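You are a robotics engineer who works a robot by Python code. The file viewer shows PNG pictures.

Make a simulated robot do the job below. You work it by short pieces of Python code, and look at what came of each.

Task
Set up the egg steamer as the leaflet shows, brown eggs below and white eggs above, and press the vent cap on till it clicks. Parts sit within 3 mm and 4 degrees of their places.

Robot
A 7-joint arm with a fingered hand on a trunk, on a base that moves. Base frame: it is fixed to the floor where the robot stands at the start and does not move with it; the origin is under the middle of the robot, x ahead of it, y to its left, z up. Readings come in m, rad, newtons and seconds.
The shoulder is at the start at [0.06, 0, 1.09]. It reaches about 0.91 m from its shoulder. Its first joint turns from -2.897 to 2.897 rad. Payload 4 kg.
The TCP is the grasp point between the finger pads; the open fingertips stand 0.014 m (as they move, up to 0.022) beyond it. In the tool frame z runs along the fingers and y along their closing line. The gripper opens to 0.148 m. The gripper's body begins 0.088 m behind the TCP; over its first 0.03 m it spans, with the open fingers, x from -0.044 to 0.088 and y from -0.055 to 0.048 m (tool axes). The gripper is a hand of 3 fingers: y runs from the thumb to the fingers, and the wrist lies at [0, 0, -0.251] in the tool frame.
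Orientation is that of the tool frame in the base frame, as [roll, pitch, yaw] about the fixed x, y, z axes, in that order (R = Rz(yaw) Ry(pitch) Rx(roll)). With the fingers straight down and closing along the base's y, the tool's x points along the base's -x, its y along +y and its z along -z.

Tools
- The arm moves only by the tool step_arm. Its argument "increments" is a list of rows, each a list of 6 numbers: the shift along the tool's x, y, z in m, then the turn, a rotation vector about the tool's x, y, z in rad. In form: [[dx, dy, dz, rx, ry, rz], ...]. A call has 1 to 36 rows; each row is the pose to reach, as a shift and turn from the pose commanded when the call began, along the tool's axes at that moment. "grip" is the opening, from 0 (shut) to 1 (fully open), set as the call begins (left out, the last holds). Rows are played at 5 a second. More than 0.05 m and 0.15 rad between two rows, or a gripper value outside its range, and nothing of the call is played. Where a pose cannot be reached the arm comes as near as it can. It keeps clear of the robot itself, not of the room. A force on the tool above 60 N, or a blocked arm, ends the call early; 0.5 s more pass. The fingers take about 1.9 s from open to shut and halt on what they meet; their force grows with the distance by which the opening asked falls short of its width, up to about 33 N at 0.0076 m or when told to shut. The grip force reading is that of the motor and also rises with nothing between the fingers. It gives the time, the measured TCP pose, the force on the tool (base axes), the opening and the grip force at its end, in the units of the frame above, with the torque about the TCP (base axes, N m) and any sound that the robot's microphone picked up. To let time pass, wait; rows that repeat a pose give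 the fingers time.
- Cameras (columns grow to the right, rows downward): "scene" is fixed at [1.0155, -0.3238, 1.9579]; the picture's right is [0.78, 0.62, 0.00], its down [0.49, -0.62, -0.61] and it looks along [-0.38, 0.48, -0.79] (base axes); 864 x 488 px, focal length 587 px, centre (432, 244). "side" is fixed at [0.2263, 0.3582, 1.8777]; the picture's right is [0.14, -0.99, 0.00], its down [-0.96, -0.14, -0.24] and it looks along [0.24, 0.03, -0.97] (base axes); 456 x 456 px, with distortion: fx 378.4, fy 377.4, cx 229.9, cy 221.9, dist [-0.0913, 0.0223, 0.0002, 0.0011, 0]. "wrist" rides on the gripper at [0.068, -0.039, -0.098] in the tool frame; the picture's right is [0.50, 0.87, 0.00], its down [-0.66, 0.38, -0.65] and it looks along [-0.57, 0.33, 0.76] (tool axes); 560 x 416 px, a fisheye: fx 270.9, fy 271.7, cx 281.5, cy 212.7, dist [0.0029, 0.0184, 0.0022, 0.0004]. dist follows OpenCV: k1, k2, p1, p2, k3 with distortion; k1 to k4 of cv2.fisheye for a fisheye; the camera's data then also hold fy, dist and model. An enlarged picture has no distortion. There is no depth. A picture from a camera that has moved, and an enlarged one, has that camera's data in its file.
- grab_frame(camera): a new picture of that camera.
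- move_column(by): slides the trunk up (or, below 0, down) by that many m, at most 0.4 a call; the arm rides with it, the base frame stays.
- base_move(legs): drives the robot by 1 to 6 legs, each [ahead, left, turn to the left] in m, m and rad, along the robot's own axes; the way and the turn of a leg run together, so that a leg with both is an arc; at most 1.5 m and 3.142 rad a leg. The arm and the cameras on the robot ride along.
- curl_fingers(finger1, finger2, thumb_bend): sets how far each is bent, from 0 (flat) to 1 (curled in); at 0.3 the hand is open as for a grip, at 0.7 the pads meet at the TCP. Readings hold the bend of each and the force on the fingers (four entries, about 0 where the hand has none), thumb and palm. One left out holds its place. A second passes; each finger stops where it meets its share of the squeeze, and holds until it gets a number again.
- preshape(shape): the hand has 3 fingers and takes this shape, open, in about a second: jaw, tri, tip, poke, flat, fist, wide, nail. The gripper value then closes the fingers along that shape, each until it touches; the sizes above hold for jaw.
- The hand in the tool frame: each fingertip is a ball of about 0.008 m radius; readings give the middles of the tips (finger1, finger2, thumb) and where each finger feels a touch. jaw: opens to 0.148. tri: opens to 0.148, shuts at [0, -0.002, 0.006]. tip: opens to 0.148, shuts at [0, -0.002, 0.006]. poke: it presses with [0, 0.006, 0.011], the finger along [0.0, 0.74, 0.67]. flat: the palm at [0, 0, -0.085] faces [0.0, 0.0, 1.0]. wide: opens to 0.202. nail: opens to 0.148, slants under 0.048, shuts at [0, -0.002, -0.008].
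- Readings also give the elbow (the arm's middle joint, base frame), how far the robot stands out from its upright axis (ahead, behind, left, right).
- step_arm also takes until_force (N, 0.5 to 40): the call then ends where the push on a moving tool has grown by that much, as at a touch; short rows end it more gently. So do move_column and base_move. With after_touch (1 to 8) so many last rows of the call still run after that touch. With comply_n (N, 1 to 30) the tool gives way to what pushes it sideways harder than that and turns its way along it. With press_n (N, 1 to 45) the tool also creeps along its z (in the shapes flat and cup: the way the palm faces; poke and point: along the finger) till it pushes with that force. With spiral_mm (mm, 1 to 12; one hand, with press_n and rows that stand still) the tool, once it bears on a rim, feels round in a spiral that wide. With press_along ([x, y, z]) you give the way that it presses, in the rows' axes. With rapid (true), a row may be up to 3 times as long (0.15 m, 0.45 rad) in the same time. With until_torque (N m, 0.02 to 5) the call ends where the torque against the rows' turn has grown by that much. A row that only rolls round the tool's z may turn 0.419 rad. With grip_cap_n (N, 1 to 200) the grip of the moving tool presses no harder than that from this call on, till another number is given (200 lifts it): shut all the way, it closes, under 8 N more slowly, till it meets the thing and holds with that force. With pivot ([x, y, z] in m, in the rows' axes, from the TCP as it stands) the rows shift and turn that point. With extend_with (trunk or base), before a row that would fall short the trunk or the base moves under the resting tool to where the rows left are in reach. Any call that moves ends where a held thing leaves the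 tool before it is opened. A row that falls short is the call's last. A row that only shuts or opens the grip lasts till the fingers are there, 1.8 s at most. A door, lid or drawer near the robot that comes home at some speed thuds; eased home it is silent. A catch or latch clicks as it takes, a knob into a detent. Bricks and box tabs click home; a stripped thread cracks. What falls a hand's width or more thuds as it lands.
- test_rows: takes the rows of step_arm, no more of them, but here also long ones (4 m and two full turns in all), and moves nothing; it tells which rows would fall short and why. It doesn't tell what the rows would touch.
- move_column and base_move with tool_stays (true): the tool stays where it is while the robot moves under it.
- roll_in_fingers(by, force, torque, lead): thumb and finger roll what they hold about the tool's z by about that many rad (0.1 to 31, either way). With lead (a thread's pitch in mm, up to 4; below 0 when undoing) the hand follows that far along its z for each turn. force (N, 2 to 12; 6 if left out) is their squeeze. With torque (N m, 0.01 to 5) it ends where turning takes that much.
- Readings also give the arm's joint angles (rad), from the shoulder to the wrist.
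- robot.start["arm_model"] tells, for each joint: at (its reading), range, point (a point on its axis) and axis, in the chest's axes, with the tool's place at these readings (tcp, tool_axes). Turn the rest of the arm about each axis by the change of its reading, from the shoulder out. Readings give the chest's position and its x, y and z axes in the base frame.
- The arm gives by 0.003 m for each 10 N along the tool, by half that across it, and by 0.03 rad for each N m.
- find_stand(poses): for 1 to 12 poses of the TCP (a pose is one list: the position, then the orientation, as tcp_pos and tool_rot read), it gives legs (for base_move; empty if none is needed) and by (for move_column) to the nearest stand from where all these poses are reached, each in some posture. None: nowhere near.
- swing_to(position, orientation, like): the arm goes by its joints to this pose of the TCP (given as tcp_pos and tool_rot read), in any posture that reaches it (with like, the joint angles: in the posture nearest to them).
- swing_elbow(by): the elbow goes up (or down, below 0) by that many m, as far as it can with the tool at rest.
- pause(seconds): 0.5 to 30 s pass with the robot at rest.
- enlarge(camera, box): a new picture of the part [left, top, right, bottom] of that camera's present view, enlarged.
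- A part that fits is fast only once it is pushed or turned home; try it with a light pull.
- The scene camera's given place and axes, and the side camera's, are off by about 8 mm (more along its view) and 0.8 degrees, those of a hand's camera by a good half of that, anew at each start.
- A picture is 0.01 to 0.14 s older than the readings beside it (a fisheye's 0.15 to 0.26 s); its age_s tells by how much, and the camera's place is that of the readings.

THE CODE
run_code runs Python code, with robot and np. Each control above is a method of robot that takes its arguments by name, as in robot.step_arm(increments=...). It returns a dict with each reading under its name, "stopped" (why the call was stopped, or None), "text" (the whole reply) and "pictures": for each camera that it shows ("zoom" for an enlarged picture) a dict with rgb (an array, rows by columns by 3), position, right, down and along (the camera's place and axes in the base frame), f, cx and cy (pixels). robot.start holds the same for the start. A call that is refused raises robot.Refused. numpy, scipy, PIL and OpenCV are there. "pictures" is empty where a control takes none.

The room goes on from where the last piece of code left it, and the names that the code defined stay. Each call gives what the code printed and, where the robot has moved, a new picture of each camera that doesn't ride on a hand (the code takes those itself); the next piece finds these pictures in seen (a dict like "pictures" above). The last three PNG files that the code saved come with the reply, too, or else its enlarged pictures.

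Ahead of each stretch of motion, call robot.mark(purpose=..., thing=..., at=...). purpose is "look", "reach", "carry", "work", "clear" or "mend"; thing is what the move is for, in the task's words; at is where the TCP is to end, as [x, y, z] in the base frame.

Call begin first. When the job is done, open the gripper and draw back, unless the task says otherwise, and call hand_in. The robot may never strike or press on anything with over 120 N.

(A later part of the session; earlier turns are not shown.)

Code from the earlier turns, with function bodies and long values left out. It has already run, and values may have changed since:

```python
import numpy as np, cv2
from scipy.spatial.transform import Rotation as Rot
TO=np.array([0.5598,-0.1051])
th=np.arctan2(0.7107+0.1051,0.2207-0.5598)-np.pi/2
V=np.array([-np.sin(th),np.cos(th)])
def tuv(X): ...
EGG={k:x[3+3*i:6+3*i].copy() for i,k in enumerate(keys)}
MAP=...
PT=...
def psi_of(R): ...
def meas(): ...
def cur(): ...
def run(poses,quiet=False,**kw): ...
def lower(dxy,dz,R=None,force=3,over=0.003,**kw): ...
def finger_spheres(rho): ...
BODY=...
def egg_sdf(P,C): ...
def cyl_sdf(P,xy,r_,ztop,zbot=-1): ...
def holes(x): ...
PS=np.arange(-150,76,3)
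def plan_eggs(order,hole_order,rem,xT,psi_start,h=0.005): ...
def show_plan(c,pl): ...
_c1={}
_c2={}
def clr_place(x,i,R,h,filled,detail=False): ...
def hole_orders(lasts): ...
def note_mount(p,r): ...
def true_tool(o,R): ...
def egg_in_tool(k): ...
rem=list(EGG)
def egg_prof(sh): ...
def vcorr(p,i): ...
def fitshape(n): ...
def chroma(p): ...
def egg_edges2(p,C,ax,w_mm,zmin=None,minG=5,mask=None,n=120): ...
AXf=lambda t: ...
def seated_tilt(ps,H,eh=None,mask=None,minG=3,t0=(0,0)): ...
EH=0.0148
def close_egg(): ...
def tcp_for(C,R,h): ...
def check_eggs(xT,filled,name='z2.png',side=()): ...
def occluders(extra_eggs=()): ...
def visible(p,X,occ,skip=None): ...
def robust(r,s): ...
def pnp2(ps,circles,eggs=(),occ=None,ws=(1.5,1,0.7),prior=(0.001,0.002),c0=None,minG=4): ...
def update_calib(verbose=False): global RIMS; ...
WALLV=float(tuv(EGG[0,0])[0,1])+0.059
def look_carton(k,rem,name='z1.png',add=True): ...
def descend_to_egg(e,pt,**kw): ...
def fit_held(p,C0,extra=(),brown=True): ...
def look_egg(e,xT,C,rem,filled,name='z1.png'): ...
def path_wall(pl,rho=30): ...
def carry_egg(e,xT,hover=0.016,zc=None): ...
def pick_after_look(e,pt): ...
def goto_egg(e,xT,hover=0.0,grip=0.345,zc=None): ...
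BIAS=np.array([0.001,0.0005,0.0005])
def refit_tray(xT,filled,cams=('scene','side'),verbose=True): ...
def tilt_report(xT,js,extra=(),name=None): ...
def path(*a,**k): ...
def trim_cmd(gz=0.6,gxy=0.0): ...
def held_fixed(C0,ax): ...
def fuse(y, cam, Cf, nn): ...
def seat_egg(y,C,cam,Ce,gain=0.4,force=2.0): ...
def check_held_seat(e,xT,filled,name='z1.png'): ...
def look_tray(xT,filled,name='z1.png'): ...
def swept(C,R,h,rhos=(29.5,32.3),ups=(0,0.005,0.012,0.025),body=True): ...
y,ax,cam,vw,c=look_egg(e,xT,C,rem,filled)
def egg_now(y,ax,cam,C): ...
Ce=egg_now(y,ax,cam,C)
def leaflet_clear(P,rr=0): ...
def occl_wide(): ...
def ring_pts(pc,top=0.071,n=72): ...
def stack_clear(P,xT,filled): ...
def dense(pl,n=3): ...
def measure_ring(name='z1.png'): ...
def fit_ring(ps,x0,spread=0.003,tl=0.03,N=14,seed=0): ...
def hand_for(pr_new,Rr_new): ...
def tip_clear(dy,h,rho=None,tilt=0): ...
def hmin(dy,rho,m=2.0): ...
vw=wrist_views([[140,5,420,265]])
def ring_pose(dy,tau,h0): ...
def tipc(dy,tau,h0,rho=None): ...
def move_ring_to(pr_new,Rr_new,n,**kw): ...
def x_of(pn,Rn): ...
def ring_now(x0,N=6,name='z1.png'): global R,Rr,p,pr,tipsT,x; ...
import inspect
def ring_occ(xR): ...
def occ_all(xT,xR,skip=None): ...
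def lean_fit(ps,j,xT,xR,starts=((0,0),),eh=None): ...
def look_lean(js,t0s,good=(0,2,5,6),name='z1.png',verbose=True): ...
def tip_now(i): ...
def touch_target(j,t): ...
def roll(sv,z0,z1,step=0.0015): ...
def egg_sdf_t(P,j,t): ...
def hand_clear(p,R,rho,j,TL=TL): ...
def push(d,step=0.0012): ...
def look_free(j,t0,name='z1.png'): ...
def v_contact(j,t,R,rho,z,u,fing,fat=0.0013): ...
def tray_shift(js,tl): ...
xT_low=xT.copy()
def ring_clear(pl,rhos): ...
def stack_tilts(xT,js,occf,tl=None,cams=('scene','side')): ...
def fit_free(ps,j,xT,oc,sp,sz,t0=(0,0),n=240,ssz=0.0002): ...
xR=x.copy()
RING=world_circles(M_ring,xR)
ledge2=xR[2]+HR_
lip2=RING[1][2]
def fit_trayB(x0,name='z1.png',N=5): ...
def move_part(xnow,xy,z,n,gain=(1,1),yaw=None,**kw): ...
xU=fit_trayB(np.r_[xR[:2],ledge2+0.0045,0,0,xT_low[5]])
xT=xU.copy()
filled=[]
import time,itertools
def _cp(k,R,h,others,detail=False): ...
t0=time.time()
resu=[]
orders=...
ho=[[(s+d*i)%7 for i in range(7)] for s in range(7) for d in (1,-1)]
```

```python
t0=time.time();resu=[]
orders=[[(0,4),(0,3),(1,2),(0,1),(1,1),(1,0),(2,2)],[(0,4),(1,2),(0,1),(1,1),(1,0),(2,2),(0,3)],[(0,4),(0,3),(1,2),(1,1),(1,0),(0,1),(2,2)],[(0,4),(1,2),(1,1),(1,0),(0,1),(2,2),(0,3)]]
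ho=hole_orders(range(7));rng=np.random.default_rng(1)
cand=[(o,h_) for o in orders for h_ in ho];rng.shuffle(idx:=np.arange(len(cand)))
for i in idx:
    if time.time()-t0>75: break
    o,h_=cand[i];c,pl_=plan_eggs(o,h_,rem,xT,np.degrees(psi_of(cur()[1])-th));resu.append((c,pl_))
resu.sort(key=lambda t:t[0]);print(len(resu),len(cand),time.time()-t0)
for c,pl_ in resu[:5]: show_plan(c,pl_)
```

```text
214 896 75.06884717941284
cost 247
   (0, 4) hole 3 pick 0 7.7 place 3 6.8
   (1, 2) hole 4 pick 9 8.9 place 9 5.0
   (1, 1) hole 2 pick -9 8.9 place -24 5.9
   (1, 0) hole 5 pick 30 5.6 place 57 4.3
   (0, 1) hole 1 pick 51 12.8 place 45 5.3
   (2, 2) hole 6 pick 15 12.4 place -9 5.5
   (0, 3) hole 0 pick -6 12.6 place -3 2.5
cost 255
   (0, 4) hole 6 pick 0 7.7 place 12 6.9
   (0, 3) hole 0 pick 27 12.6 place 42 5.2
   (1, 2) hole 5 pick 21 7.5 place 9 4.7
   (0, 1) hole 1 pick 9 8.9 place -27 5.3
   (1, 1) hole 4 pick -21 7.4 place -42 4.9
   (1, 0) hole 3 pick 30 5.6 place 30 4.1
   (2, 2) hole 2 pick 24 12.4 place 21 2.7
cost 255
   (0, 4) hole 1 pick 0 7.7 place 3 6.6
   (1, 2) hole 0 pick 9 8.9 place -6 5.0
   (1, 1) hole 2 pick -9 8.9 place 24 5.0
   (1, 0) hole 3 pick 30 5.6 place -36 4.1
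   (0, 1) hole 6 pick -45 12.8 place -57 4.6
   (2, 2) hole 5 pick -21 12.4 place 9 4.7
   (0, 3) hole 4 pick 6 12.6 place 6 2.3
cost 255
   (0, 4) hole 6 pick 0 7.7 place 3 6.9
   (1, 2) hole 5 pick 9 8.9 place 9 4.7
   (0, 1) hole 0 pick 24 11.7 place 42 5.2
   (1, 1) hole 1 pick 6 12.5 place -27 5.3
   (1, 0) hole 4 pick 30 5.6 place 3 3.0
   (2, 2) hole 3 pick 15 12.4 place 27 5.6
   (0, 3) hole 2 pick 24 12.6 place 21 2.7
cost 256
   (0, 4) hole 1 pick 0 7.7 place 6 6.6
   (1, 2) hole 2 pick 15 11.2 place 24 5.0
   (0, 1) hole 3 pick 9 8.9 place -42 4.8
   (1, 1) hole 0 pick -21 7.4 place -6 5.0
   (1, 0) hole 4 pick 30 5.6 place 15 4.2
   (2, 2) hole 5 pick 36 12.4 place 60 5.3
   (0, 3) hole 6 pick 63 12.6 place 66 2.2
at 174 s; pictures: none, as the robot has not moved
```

```python
PLANW=resu[1][1];show_plan(*resu[1])
def path_clear(pl,rho,held=None,skip=(),skipk=None,start=None):
    """min clearances along a path: stack, tray knob, placed eggs, carton eggs; held: egg centre in tool"""
    S=np.vstack([finger_spheres(rho),BODY])
    if held is not None: S=np.vstack([S,np.r_[held+[0,0,0.007],0.0212],np.r_[held-[0,0,0.008],0.02]])
    seq=[start or cur()]+list(pl);out={'ring':1,'knob':1,'placed':1,'carton':1}
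    for (pa,Ra),(pb,Rb) in zip(seq[:-1],seq[1:]):
        rv=Rot.from_matrix(Rb@Ra.T).as_rotvec()
        for t in (0.33,0.67,1):
            P=S[:,:3]@(Rot.from_rotvec(rv*t).as_matrix()@Ra).T+pa+(pb-pa)*t;rr=S[:,3]
            rad=np.hypot(P[:,0]-xR[0],P[:,1]-xR[1])
            out['ring']=min(out['ring'],(np.hypot(np.maximum(np.abs(rad-0.0962)-0.0053,0),np.maximum(P[:,2]-lip2,0))-rr).min())
            out['knob']=min(out['knob'],(cyl_sdf(P,xT[:2],0.0115,xT[2]+0.046)-rr).min())
            for j in filled:
                if j not in skip: out['placed']=min(out['placed'],(egg_sdf(P,holes(xT)[j]+[0,0,EH])-rr).min())
            if P[:,2].min()<0.9:
                for k in rem:
                    if k!=skipk: out['carton']=min(out['carton'],(egg_sdf(P,EGG[k])-rr).min())
    return {k:round(float(v)*1000,1) for k,v in out.items()}
def goto_path(e,hover=0.04,start=None):
    k=e['k'];Rp=e['pick'][2];gp=tcp_for(EGG[k],Rp,e['pick'][3])+BIAS;p0,R0=start or cur();zc=xT[2]+0.046+0.015+0.024
    near=np.linalg.norm(gp[:2]-xR[:2])<0.2
    pl=[(p0,R0)]+path([(np.r_[p0[:2],zc],None),(np.r_[gp[:2],zc-(0.005 if near else 0.015)],Rp),(gp+[0,0,hover],None)],blend=[0.022,0.045 if near else 0.07],vmax=0.042,acc=0.016,start=(p0,R0))
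    return pl,gp
def carry_path(e,hover=0.016,start=None):
    k=e['k'];p0,R0=start or cur();Rq=e['place'][2];H=holes(xT)[e['hole']];C=H+[0,0,EH]
    gq=tcp_for(C,Rq,e['place'][3])+[0.0003,0.0008,0];zc=xT[2]+0.046+0.0385+0.018
    near=np.linalg.norm(p0[:2]-xR[:2])<0.2
    pl=path([(np.r_[p0[:2],zc],None),(np.r_[gq[:2],zc],Rq),(gq+[0,0,hover],None)],blend=[0.06 if near else 0.085,0.03],vmax=0.042,acc=0.016,start=(p0,R0))
    return pl,gq,C
_f,_r=list(filled),list(rem);st=cur();last=()
for e in PLANW:
    pl,gp=goto_path(e,start=st);c1=path_clear(pl,33,skip=last,skipk=e['k'],start=st);st=(gp,e['pick'][2])
    pl2,gq,C=carry_path(e,start=st);c2=path_clear(pl2,30,held=np.array([0,0.001,e['pick'][3]+0.0055]),skipk=e['k'],start=st)
    print(e['k'],len(pl),c1,round(path_wall(pl,33)*1000),len(pl2),c2,round(path_wall(pl2)*1000))
    filled.append(e['hole']);rem.remove(e['k']);st=(gq,e['place'][2]);last=(e['hole'],)
filled[:]=_f;rem[:]=_r
```

```text
cost 255
   (0, 4) hole 6 pick 0 7.7 place 12 6.9
   (0, 3) hole 0 pick 27 12.6 place 42 5.2
   (1, 2) hole 5 pick 21 7.5 place 9 4.7
   (0, 1) hole 1 pick 9 8.9 place -27 5.3
   (1, 1) hole 4 pick -21 7.4 place -42 4.9
   (1, 0) hole 3 pick 30 5.6 place 30 4.1
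   (2, 2) hole 2 pick 24 12.4 place 21 2.7
(0, 4) 13 {'ring': 14.9, 'knob': 11.5, 'placed': 1000.0, 'carton': 35.6} 239 15 {'ring': 13.6, 'knob': 17.8, 'placed': 1000.0, 'carton': 15.4} 239
(0, 3) 16 {'ring': 8.1, 'knob': 19.4, 'placed': 1000.0, 'carton': 34.7} 175 16 {'ring': 13.2, 'knob': 9.1, 'placed': 11.4, 'carton': 15.0} 176
(1, 2) 16 {'ring': 7.9, 'knob': 5.9, 'placed': 5.4, 'carton': 27.2} 121 17 {'ring': 13.9, 'knob': 10.0, 'placed': 10.2, 'carton': 10.5} 122
(0, 1) 18 {'ring': 8.2, 'knob': 7.3, 'placed': 3.9, 'carton': 26.5} 66 17 {'ring': 13.1, 'knob': 11.0, 'placed': 12.0, 'carton': 9.2} 66
(1, 1) 16 {'ring': 7.8, 'knob': 5.2, 'placed': 6.4, 'carton': 26.4} 63 17 {'ring': 14.0, 'knob': 9.3, 'placed': 10.9, 'carton': 9.4} 64
(1, 0) 18 {'ring': 8.1, 'knob': 6.4, 'placed': 4.8, 'carton': 64.1} 12 18 {'ring': 13.1, 'knob': 6.4, 'placed': 9.9, 'carton': 42.0} 13
(2, 2) 15 {'ring': 6.7, 'knob': 4.2, 'placed': 5.5, 'carton': 1000.0} 119 14 {'ring': 13.4, 'knob': 9.4, 'placed': 9.2, 'carton': 1000.0} 120
at 174 s; pictures: none, as the robot has not moved
```

```python
def goto_egg(e,xT,hover=0.04,grip=0.345):
    pl,gp=goto_path(e,hover);robot.mark(purpose='reach',thing='white egg',at=list(map(float,gp)))
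    assert path_wall(pl,33)>0.003
    r=run(pl,grip=grip,quiet=True);print('reached',len(pl),'rows; err',((meas()[0]-cur()[0])*1000).round(1),r['opening'],r['finger forces'],r['stopped']);assert not r['stopped'];return r
def carry_egg(e,xT,hover=0.016):
    pl,gq,C=carry_path(e,hover);robot.mark(purpose='carry',thing='white egg',at=list(map(float,gq)))
    assert path_wall(pl)>0.003
    r=run(pl,quiet=True);print('carried',len(pl),'rows; err',((meas()[0]-cur()[0])*1000).round(1),r['opening'],r['finger forces'],r['stopped']);assert not r['stopped'];return C
e=PLANW[0]
goto_egg(e,xT)
xT2=refit_tray(xT,filled);print((xT2-xT).round(4))
pt=look_carton(e['k'],rem,add=False)
```

```text
reached 13 rows; err [ 0.1 -0.2 -3.2] 0.0514 [0.0, 0.1, 0.0, 0.0, 0.1, 0.1] None
tray xy-base mm [ 0.12 -1.65] z 0.9274 tilt deg [-0.17  0.03] yaw 10.8 0.096 415 moved [-0.12  0.01  2.86]
[-0.0001  0.      0.      0.      0.      0.0029]
pnp [-0.9 -0.5  0.2 -0.3  0.9  0.1] 0.08 182 true-cmd [ 1.4 -0.9 -2.1] meas-cmd [ 0.1 -0.2 -3.2]
at 178 s; pictures: scene, side, z1.png
```

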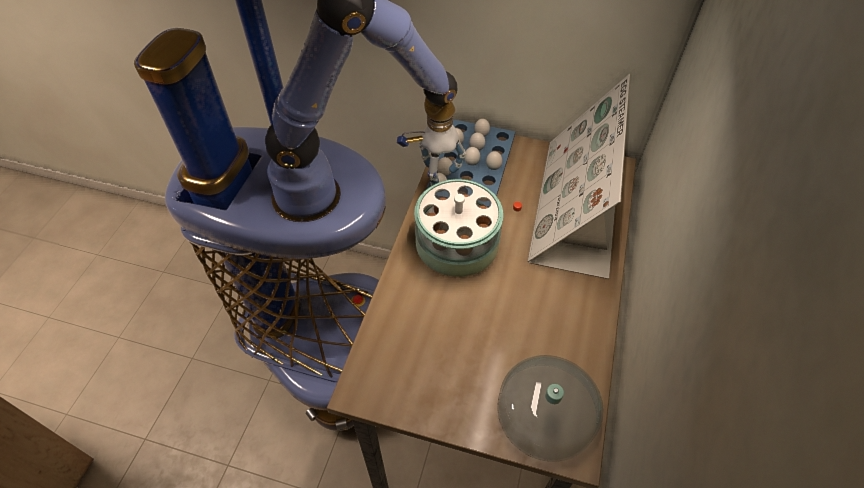

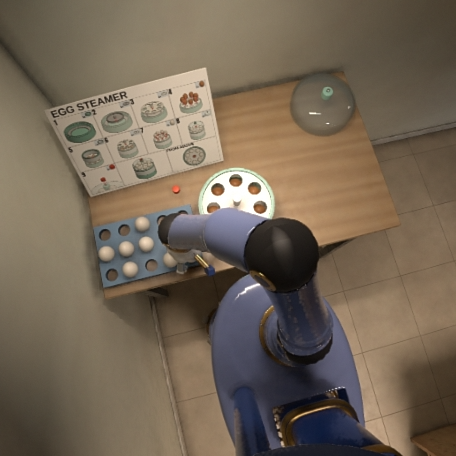

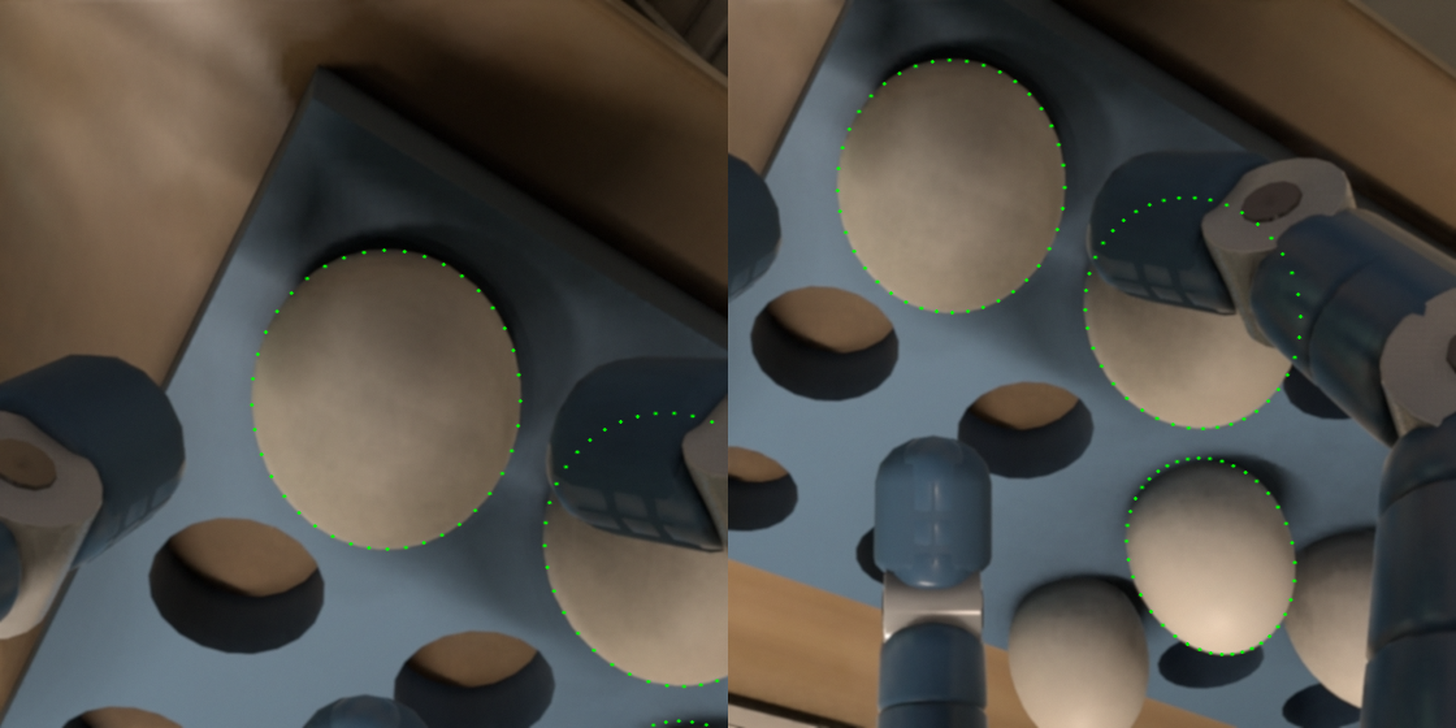

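```python
xT=xT2
def fetch(e,pt):
    global C,y,ax,cam,vw,c,Ce
    trim_cmd();pick_after_look(e,pt)
    C=carry_egg(e,xT);rem.remove(e['k'])
    y,ax,cam,vw,c=look_egg(e,xT,C,rem,filled)
    Ce=egg_now(y,ax,cam,C)
fetch(e,pt)
```

```text
down: F [0.3, 0.9, 0.0] ff [0.0, 0.1, 0.0, 0.0, 0.1, 0.0] None
closed 0.0379 [4.4, 5.2, 0.0, 0.0, 4.7, 0.1] [-0.9  1.4  5.5] None
carried 15 rows; err [ 1.2 -0.6  2. ] 0.0371 [5.3, 6.4, 0.1, 0.0, 6.0, 0.1] None
pnp [-0.4  0.5  1.2 -0.6  0.5  0.4] 0.09 440 true-cmd [1.3 0.  0.9]
egg off [ 1.4  0.4 15.9] tilt [-1.5  1.1] 0.048 68 in tool [ 0.2  0.7 11.5] [-1.7  0.6  0. ]
wrist [ 1.4  0.4 17. ] fixed [ 1.4  0.7 14.2] [76, 21] fused [ 1.9 -0.  15.6]
at 184 s; pictures: scene, side, z1.png
```

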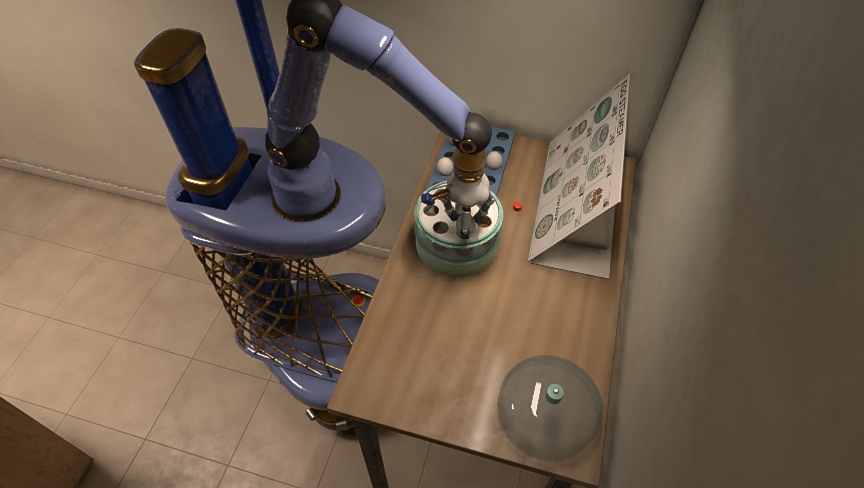

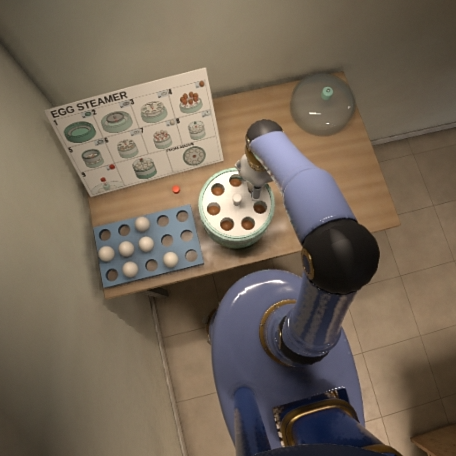

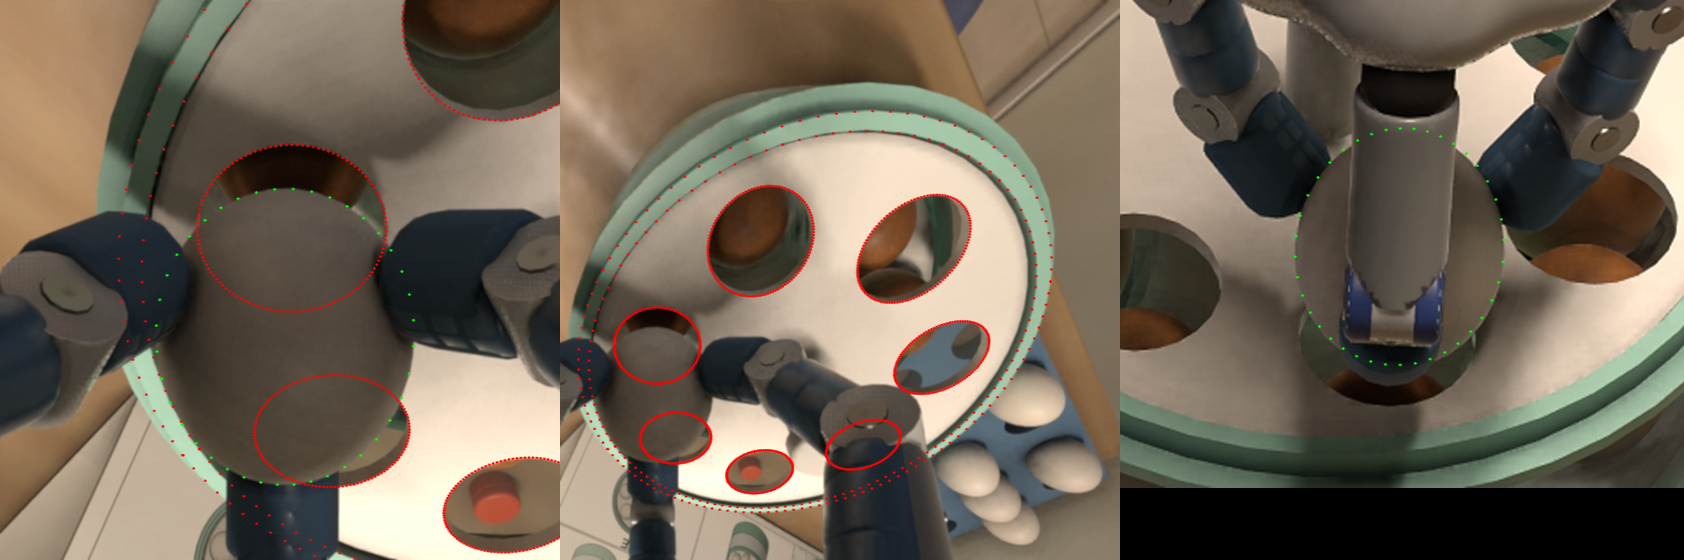

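```python
seat_egg(y,C,cam,Ce,gain=0.8)
o=check_held_seat(e,xT,filled)
```

```text
egg off [ 1.9 -0.  15.6]
seated dz mm -0.1 F [-0.6, -0.2, 0.0] ff [5.7, 7.0, 0.0, 0.1, 6.9, 0.1] stopped in row 7: the force on the tool  []
pnp [-0.4 -1.1  0.9 -1.6  4.  -1. ] 0.12 419 | held tilt wrist [ 0.5 -0.8] [-0.06  0.   -0.34 -0.  ] | with scene [ 0.8 -1.1] [-0.02  0.01 -0.25 -0.01  0.11] [57, 50] 0.043
at 186 s; pictures: scene, side, z1.png
```

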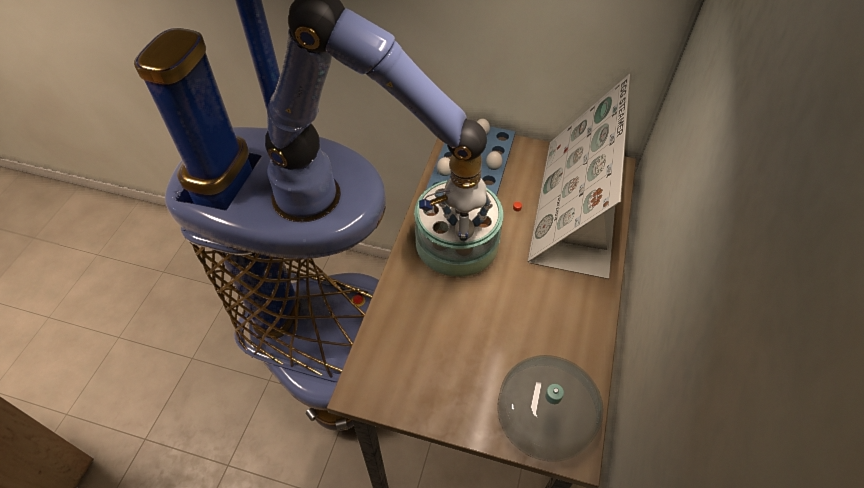

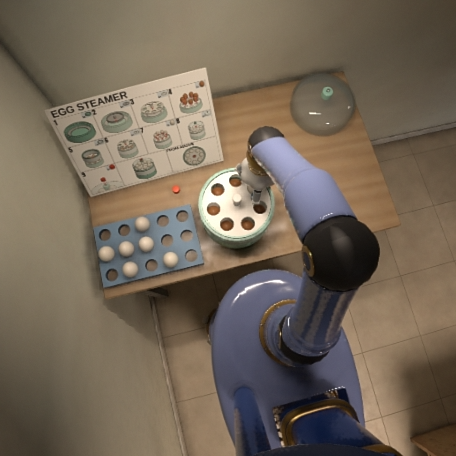

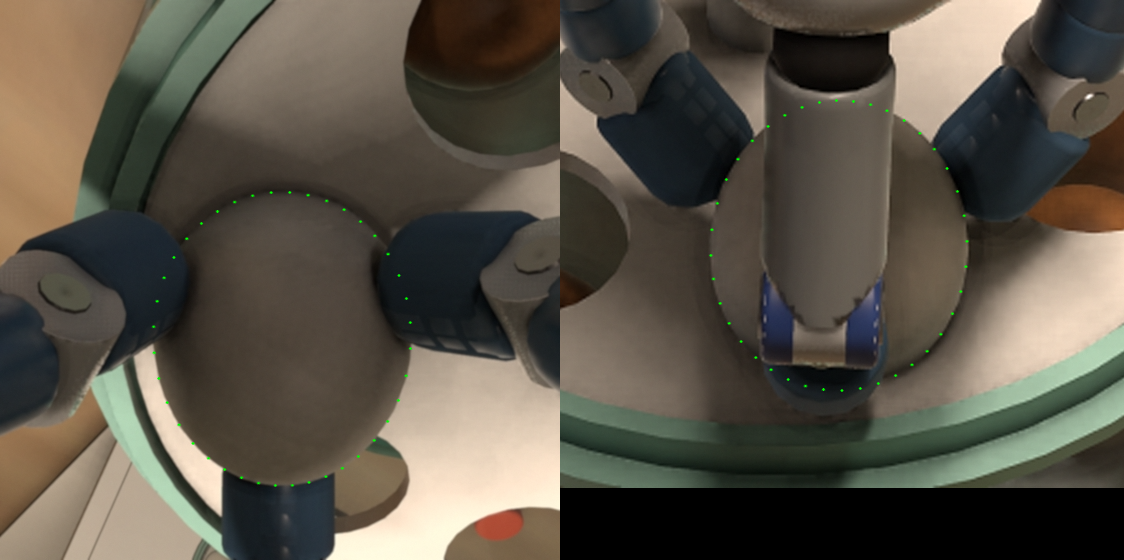

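```python
def next_egg(i,grip=0.345):
    global e,xT,pt
    filled.append(e['hole']);e=PLANW[i]
    goto_egg(e,xT,grip=grip)
    x2=refit_tray(xT,filled,cams=('scene',))
    xT=x2
    out=check_eggs(xT,filled,name='z2.png')
    pt=look_carton(e['k'],rem,name=None,add=False)
    return out
out=next_egg(1)
assert np.hypot(*out[filled[-1]][0])<3.2
fetch(e,pt)
```

```text
reached 16 rows; err [ 2.3 -1.1 -2.2] 0.0522 [0.1, 0.1, 0.0, 0.0, 0.1, 0.1] None
tray xy-base mm [-0.11 -1.35] z 0.9274 tilt deg [-0.17  0.03] yaw 10.8 0.086 213 moved [-0.23  0.3  -1.03]
hole 6 tilt [ 0.7 -1.2] [ 0.36 -0.01 -0.36  0.13] [76] 0.037
pnp [-0.6  0.6  0.2 -1.5  1.1  0. ] 0.08 200 true-cmd [ 2.2 -0.3 -3.4] meas-cmd [ 2.3 -1.1 -2.2]
down: F [0.8, 0.7, -0.3] ff [0.0, 0.0, 0.1, 0.1, 0.1, 0.1] None
closed 0.038 [4.0, 5.3, 0.0, 0.1, 4.5, 0.0] [-0.6 -0.   5.6] None
carried 16 rows; err [ 0.2  0.  -0.2] 0.0382 [5.7, 5.9, 0.1, 0.0, 5.8, 0.0] None
pnp [ 0.9  1.8 -0.7 -0.8  1.8  0.1] 0.07 500 true-cmd [0.4 0.2 1.8]
egg off [ 1.   0.3 17.2] tilt [-3.  -0.6] 0.047 86 in tool [ 0.3  0.5 11.1] [-2.5  1.8  0.1]
wrist [ 1.   0.3 15.2] fixed [ 1.2  0.6 14.2] [82, 31] fused [ 1.3  0.2 14.7]
at 197 s; pictures: scene, side, z2.png, z1.png
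```

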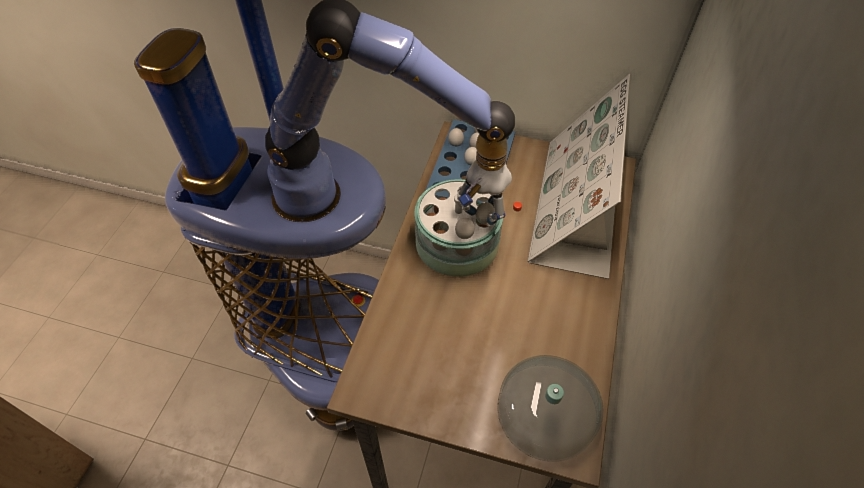

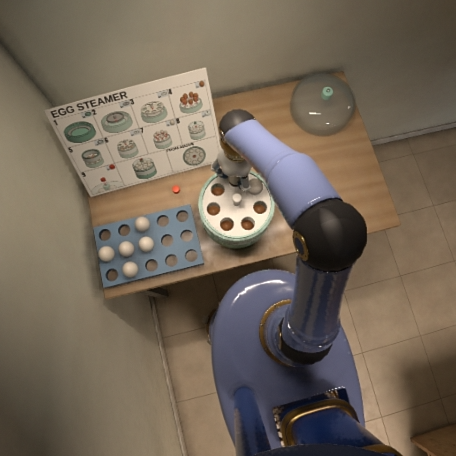

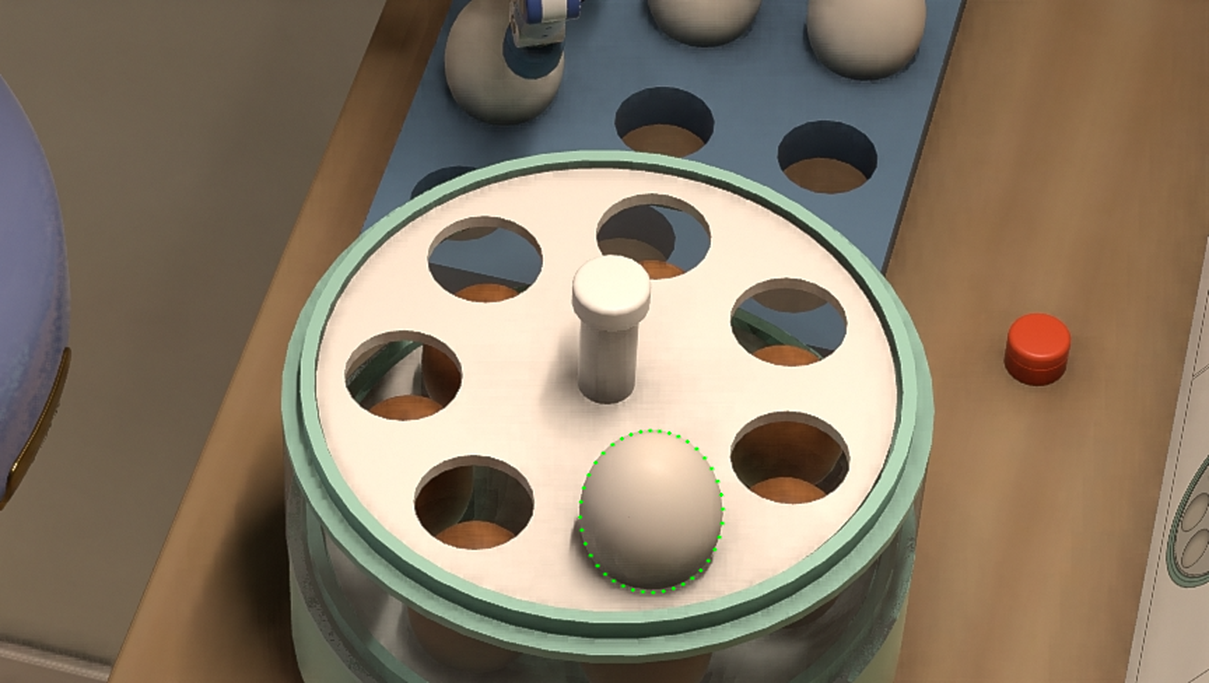

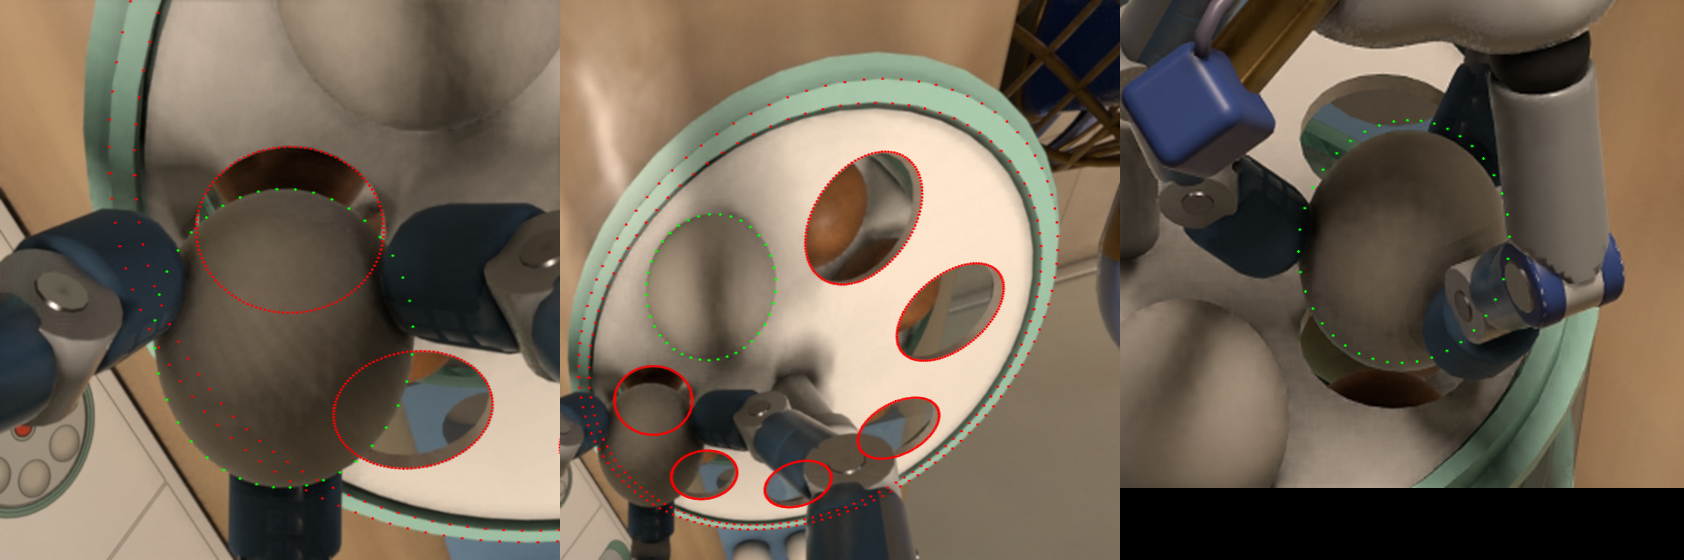

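```python
xT=0.7*xT2+0.3*xT;C=holes(xT)[e['hole']]+[0,0,EH]
seat_egg(y,C,cam,Ce,gain=0.8)
o=check_held_seat(e,xT,filled)
```

```text
egg off [ 1.2  0.4 14.7]
seated dz mm -0.5 F [0.6, -1.0, 1.7] ff [6.3, 6.8, 0.0, 0.0, 6.5, 0.0] stopped in row 7: the force on the tool  []
pnp [ 1.   1.5  2.   0.4  2.8 -0.2] 0.08 409 | held tilt wrist [-0.1 -0.1] [-0.06 -0.01 -0.02  0.04] | with scene [-0.3  0. ] [-0.09  0.   -0.11  0.06 -0.05] [62, 44] 0.047
at 199 s; pictures: scene, side, z1.png
```

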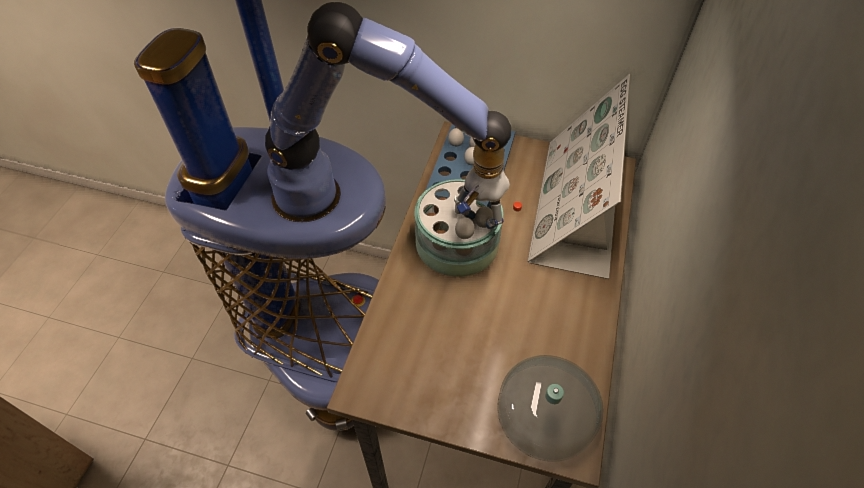

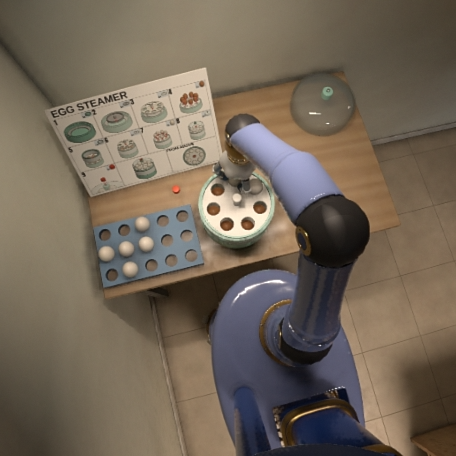

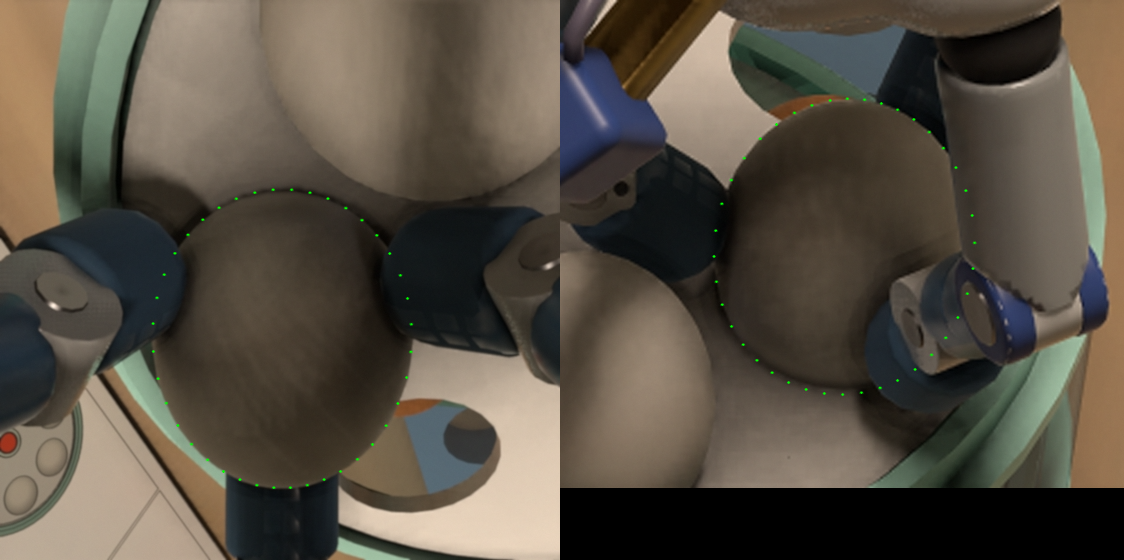

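```python
def next_egg(i,grip=0.345):
    global e,xT,pt
    filled.append(e['hole']);e=PLANW[i]
    goto_egg(e,xT,grip=grip)
    x2=refit_tray(xT,filled)
    xT=0.5*(x2+xT) if np.linalg.norm((x2-xT)[:2])<0.0005 else x2
    out=check_eggs(xT,filled,name='z2.png')
    pt=look_carton(e['k'],rem,name=None,add=False)
    return out
def do_egg(i,grip=0.345):
    global out,o
    out=next_egg(i,grip)
    assert max(np.hypot(*v[0]) for v in out.values())<3.3
    fetch(e,pt)
    assert np.linalg.norm((Ce-C)[:2])<0.0035 and np.degrees(np.hypot(y[3],y[4]))<6 and 0.011<(Ce-C)[2]<0.02
    seat_egg(y,C,cam,Ce,gain=0.85)
    o=check_held_seat(e,xT,filled,name='z3.png')
do_egg(2)
```

```text
reached 16 rows; err [ 0.2  0.2 -1. ] 0.0511 [0.1, 0.0, 0.0, 0.1, 0.0, 0.0] None
tray xy-base mm [-0.15 -1.31] z 0.9274 tilt deg [-0.17  0.03] yaw 10.8 0.089 248 moved [-0.2   0.25 -0.32]
hole 6 tilt [ 0.7 -1.2] [ 0.29 -0.01 -0.25  0.13] [75] 0.039
hole 0 tilt [1.4 0.2] [ 0.04  0.01 -0.08  0.09] [75] 0.04
pnp [ 0.6  1.8 -2.  -0.7  0.9  0.3] 0.08 264 true-cmd [ 1.2 -0.1  1.7] meas-cmd [ 0.2  0.2 -1. ]
down: F [0.2, 0.6, -0.5] ff [0.0, 0.1, 0.0, 0.0, 0.0, 0.0] None
closed 0.0368 [4.4, 5.9, 0.0, 0.1, 3.9, 0.1] [-1.3  0.5  6.3] None
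carried 17 rows; err [0.6 0.6 1.5] 0.0379 [4.0, 5.4, 0.0, 0.1, 4.5, 0.0] None
pnp [-0.1 -0.1  0.7 -1.2  1.1 -0.8] 0.09 315 true-cmd [ 0.3 -0.2  0.6]
egg off [ 0.2 -0.7 16.6] tilt [-1.6  1.7] 0.038 89 in tool [ 0.8  0.1 10.5] [-2.3  0.4  0.1]
wrist [ 0.2 -0.7 17.6] fixed [ 1.2  0.2 15.2] [68, 15] fused [ 1.4 -0.5 16.2]
egg off [ 1.4 -0.5 16.2]
seated dz mm -1.4 F [0.7, -0.6, 1.3] ff [4.2, 5.7, 0.1, 0.0, 5.1, 0.1] stopped in row 8: the force on the tool  []
pnp [ 0.7 -1.  -0.1  0.3  0.  -0.9] 0.09 207 | held tilt wrist [ 0.2 -0.3] [-0.15  0.02  0.01  0.01] | with scene [ 0.3 -0.1] [ 0.03  0.43 -0.51  0.11  0.12] [58, 42] 0.036
at 212 s; pictures: scene, side, z2.png, z1.png, z3.png
```

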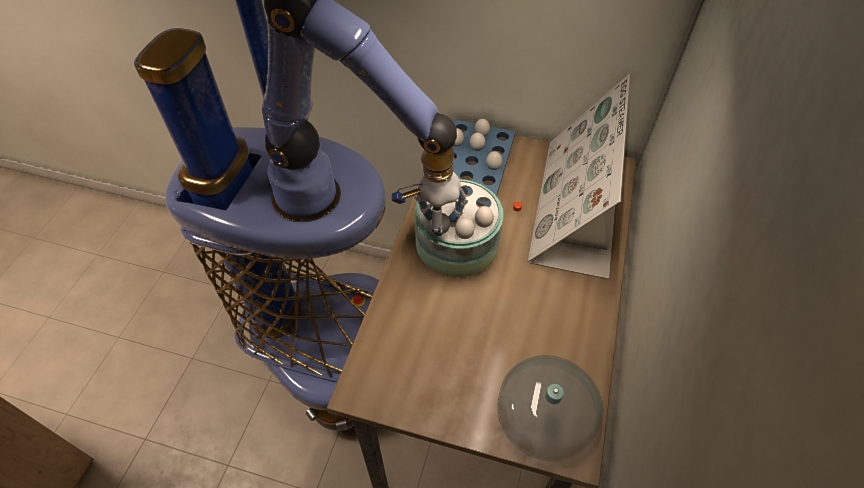

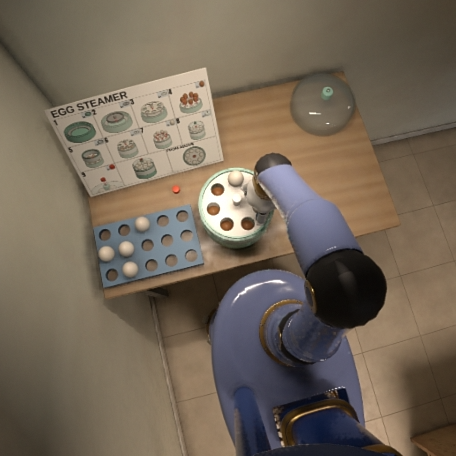

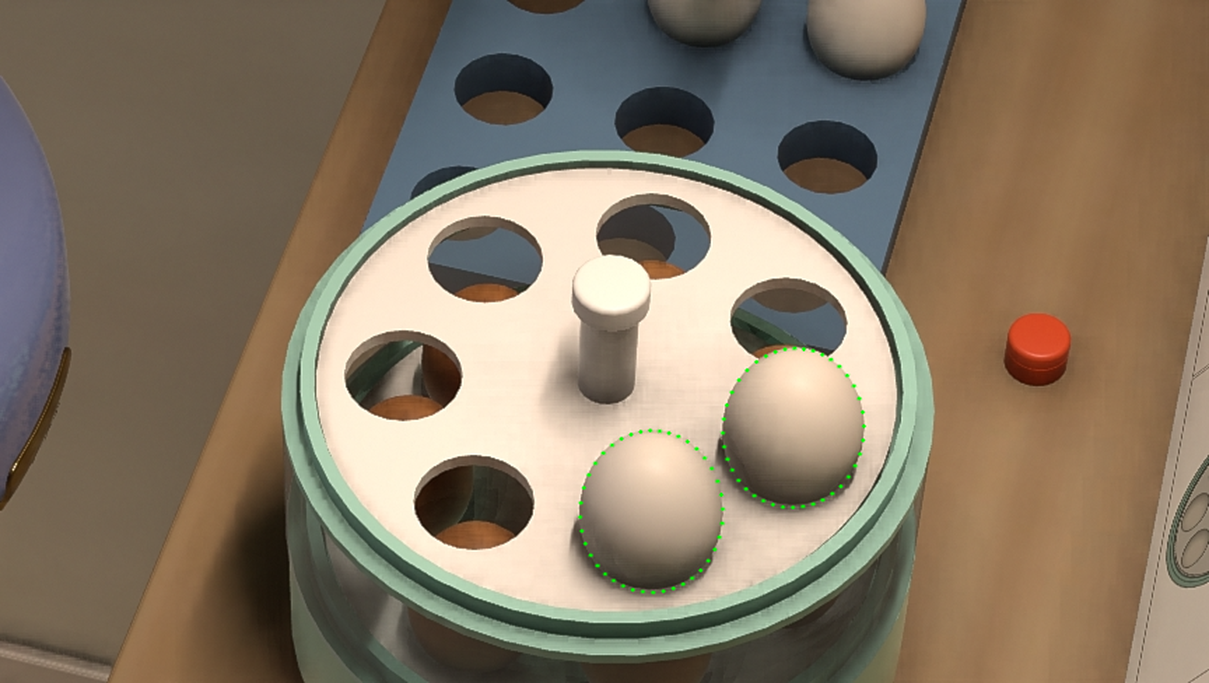

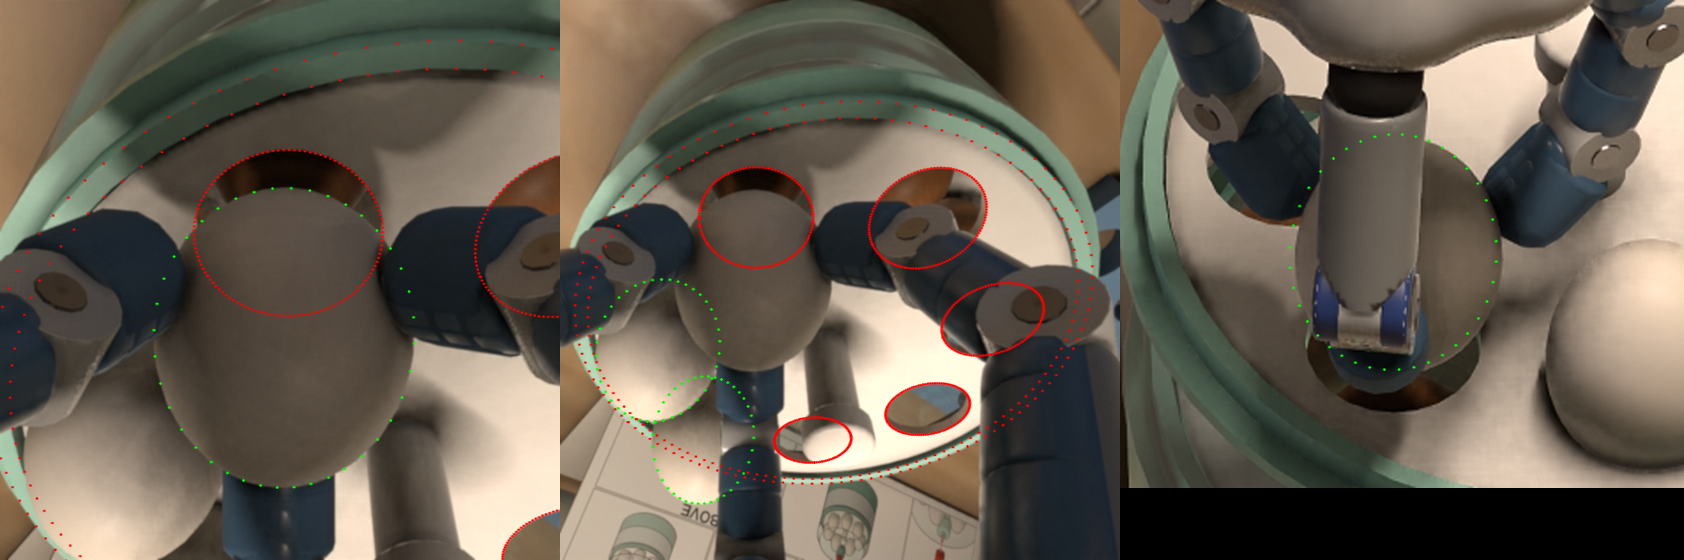

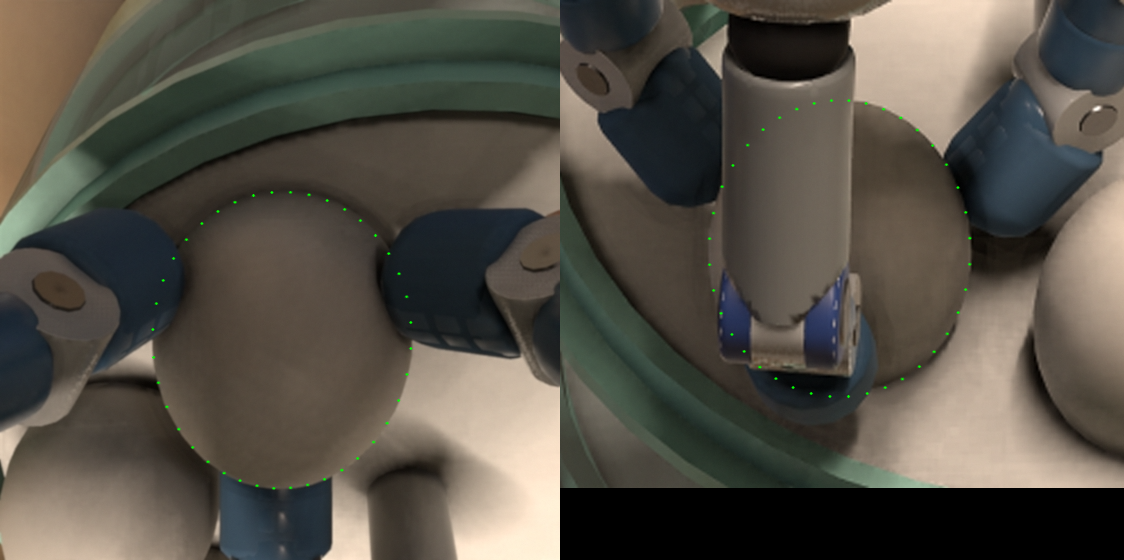

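```python
do_egg(3)
```

```text
reached 18 rows; err [ 1.6 -0.4 -1.7] 0.0507 [0.1, 0.0, 0.0, 0.0, 0.0, 0.1] None
tray xy-base mm [-0.3  -1.11] z 0.9274 tilt deg [-0.17  0.03] yaw 10.7 0.091 254 moved [-0.25  0.32 -1.9 ]
hole 6 tilt [ 0.5 -1.2] [ 0.26 -0.01 -0.26  0.11] [75] 0.044
hole 0 tilt [1.2 0. ] [ 0.11  0.01 -0.06  0.08] [75] 0.044
hole 5 tilt [-0.6 -0.3] [ 0.27 -0.   -0.35  0.11] [74] 0.035
pnp [-0.7  2.1 -0.7 -1.  -1.2  1.1] 0.05 167 true-cmd [2.6 0.4 0. ] meas-cmd [ 1.6 -0.4 -1.7]
down: F [-0.9, -0.4, 0.2] ff [0.1, 0.0, 0.0, 0.0, 0.0, 0.0] None
closed 0.0349 [5.5, 6.1, 0.1, 0.1, 5.0, 0.1] [-1.7  1.9  6.2] None
carried 17 rows; err [ 1.1 -0.1  1.2] 0.0339 [5.4, 5.7, 0.0, 0.0, 4.3, 0.2] None
pnp [-1.4 -0.4  0.4  2.1  1.8 -0.4] 0.09 326 true-cmd [ 0.8 -0.   0.6]
egg off [ 1.5  1.5 15. ] tilt [-0.8  2. ] 0.043 78 in tool [-0.5  1.8 12. ] [-1.9  0.9  0. ]
wrist [ 1.5  1.5 15.6] fixed [ 2.2  0.6 14.7] [66, 26] fused [ 1.9  1.1 14.3]
egg off [ 1.9  1.1 14.3]
seated dz mm -0.3 F [-0.5, -0.4, 1.6] ff [6.1, 6.1, 0.1, 0.0, 4.4, 0.0] stopped in row 7: the force on the tool  []
pnp [-1.7 -0.3 -0.5 -0.6  2.  -2.8] 0.08 239 | held tilt wrist [-1.5 -0.5] [-0.02  0.01 -0.06  0.05] | with scene [-0.8 -0.2] [ 0.03  0.21 -0.3   0.12 -0.03] [59, 53] 0.053
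at 226 s; pictures: scene, side, z2.png, z1.png, z3.png
```

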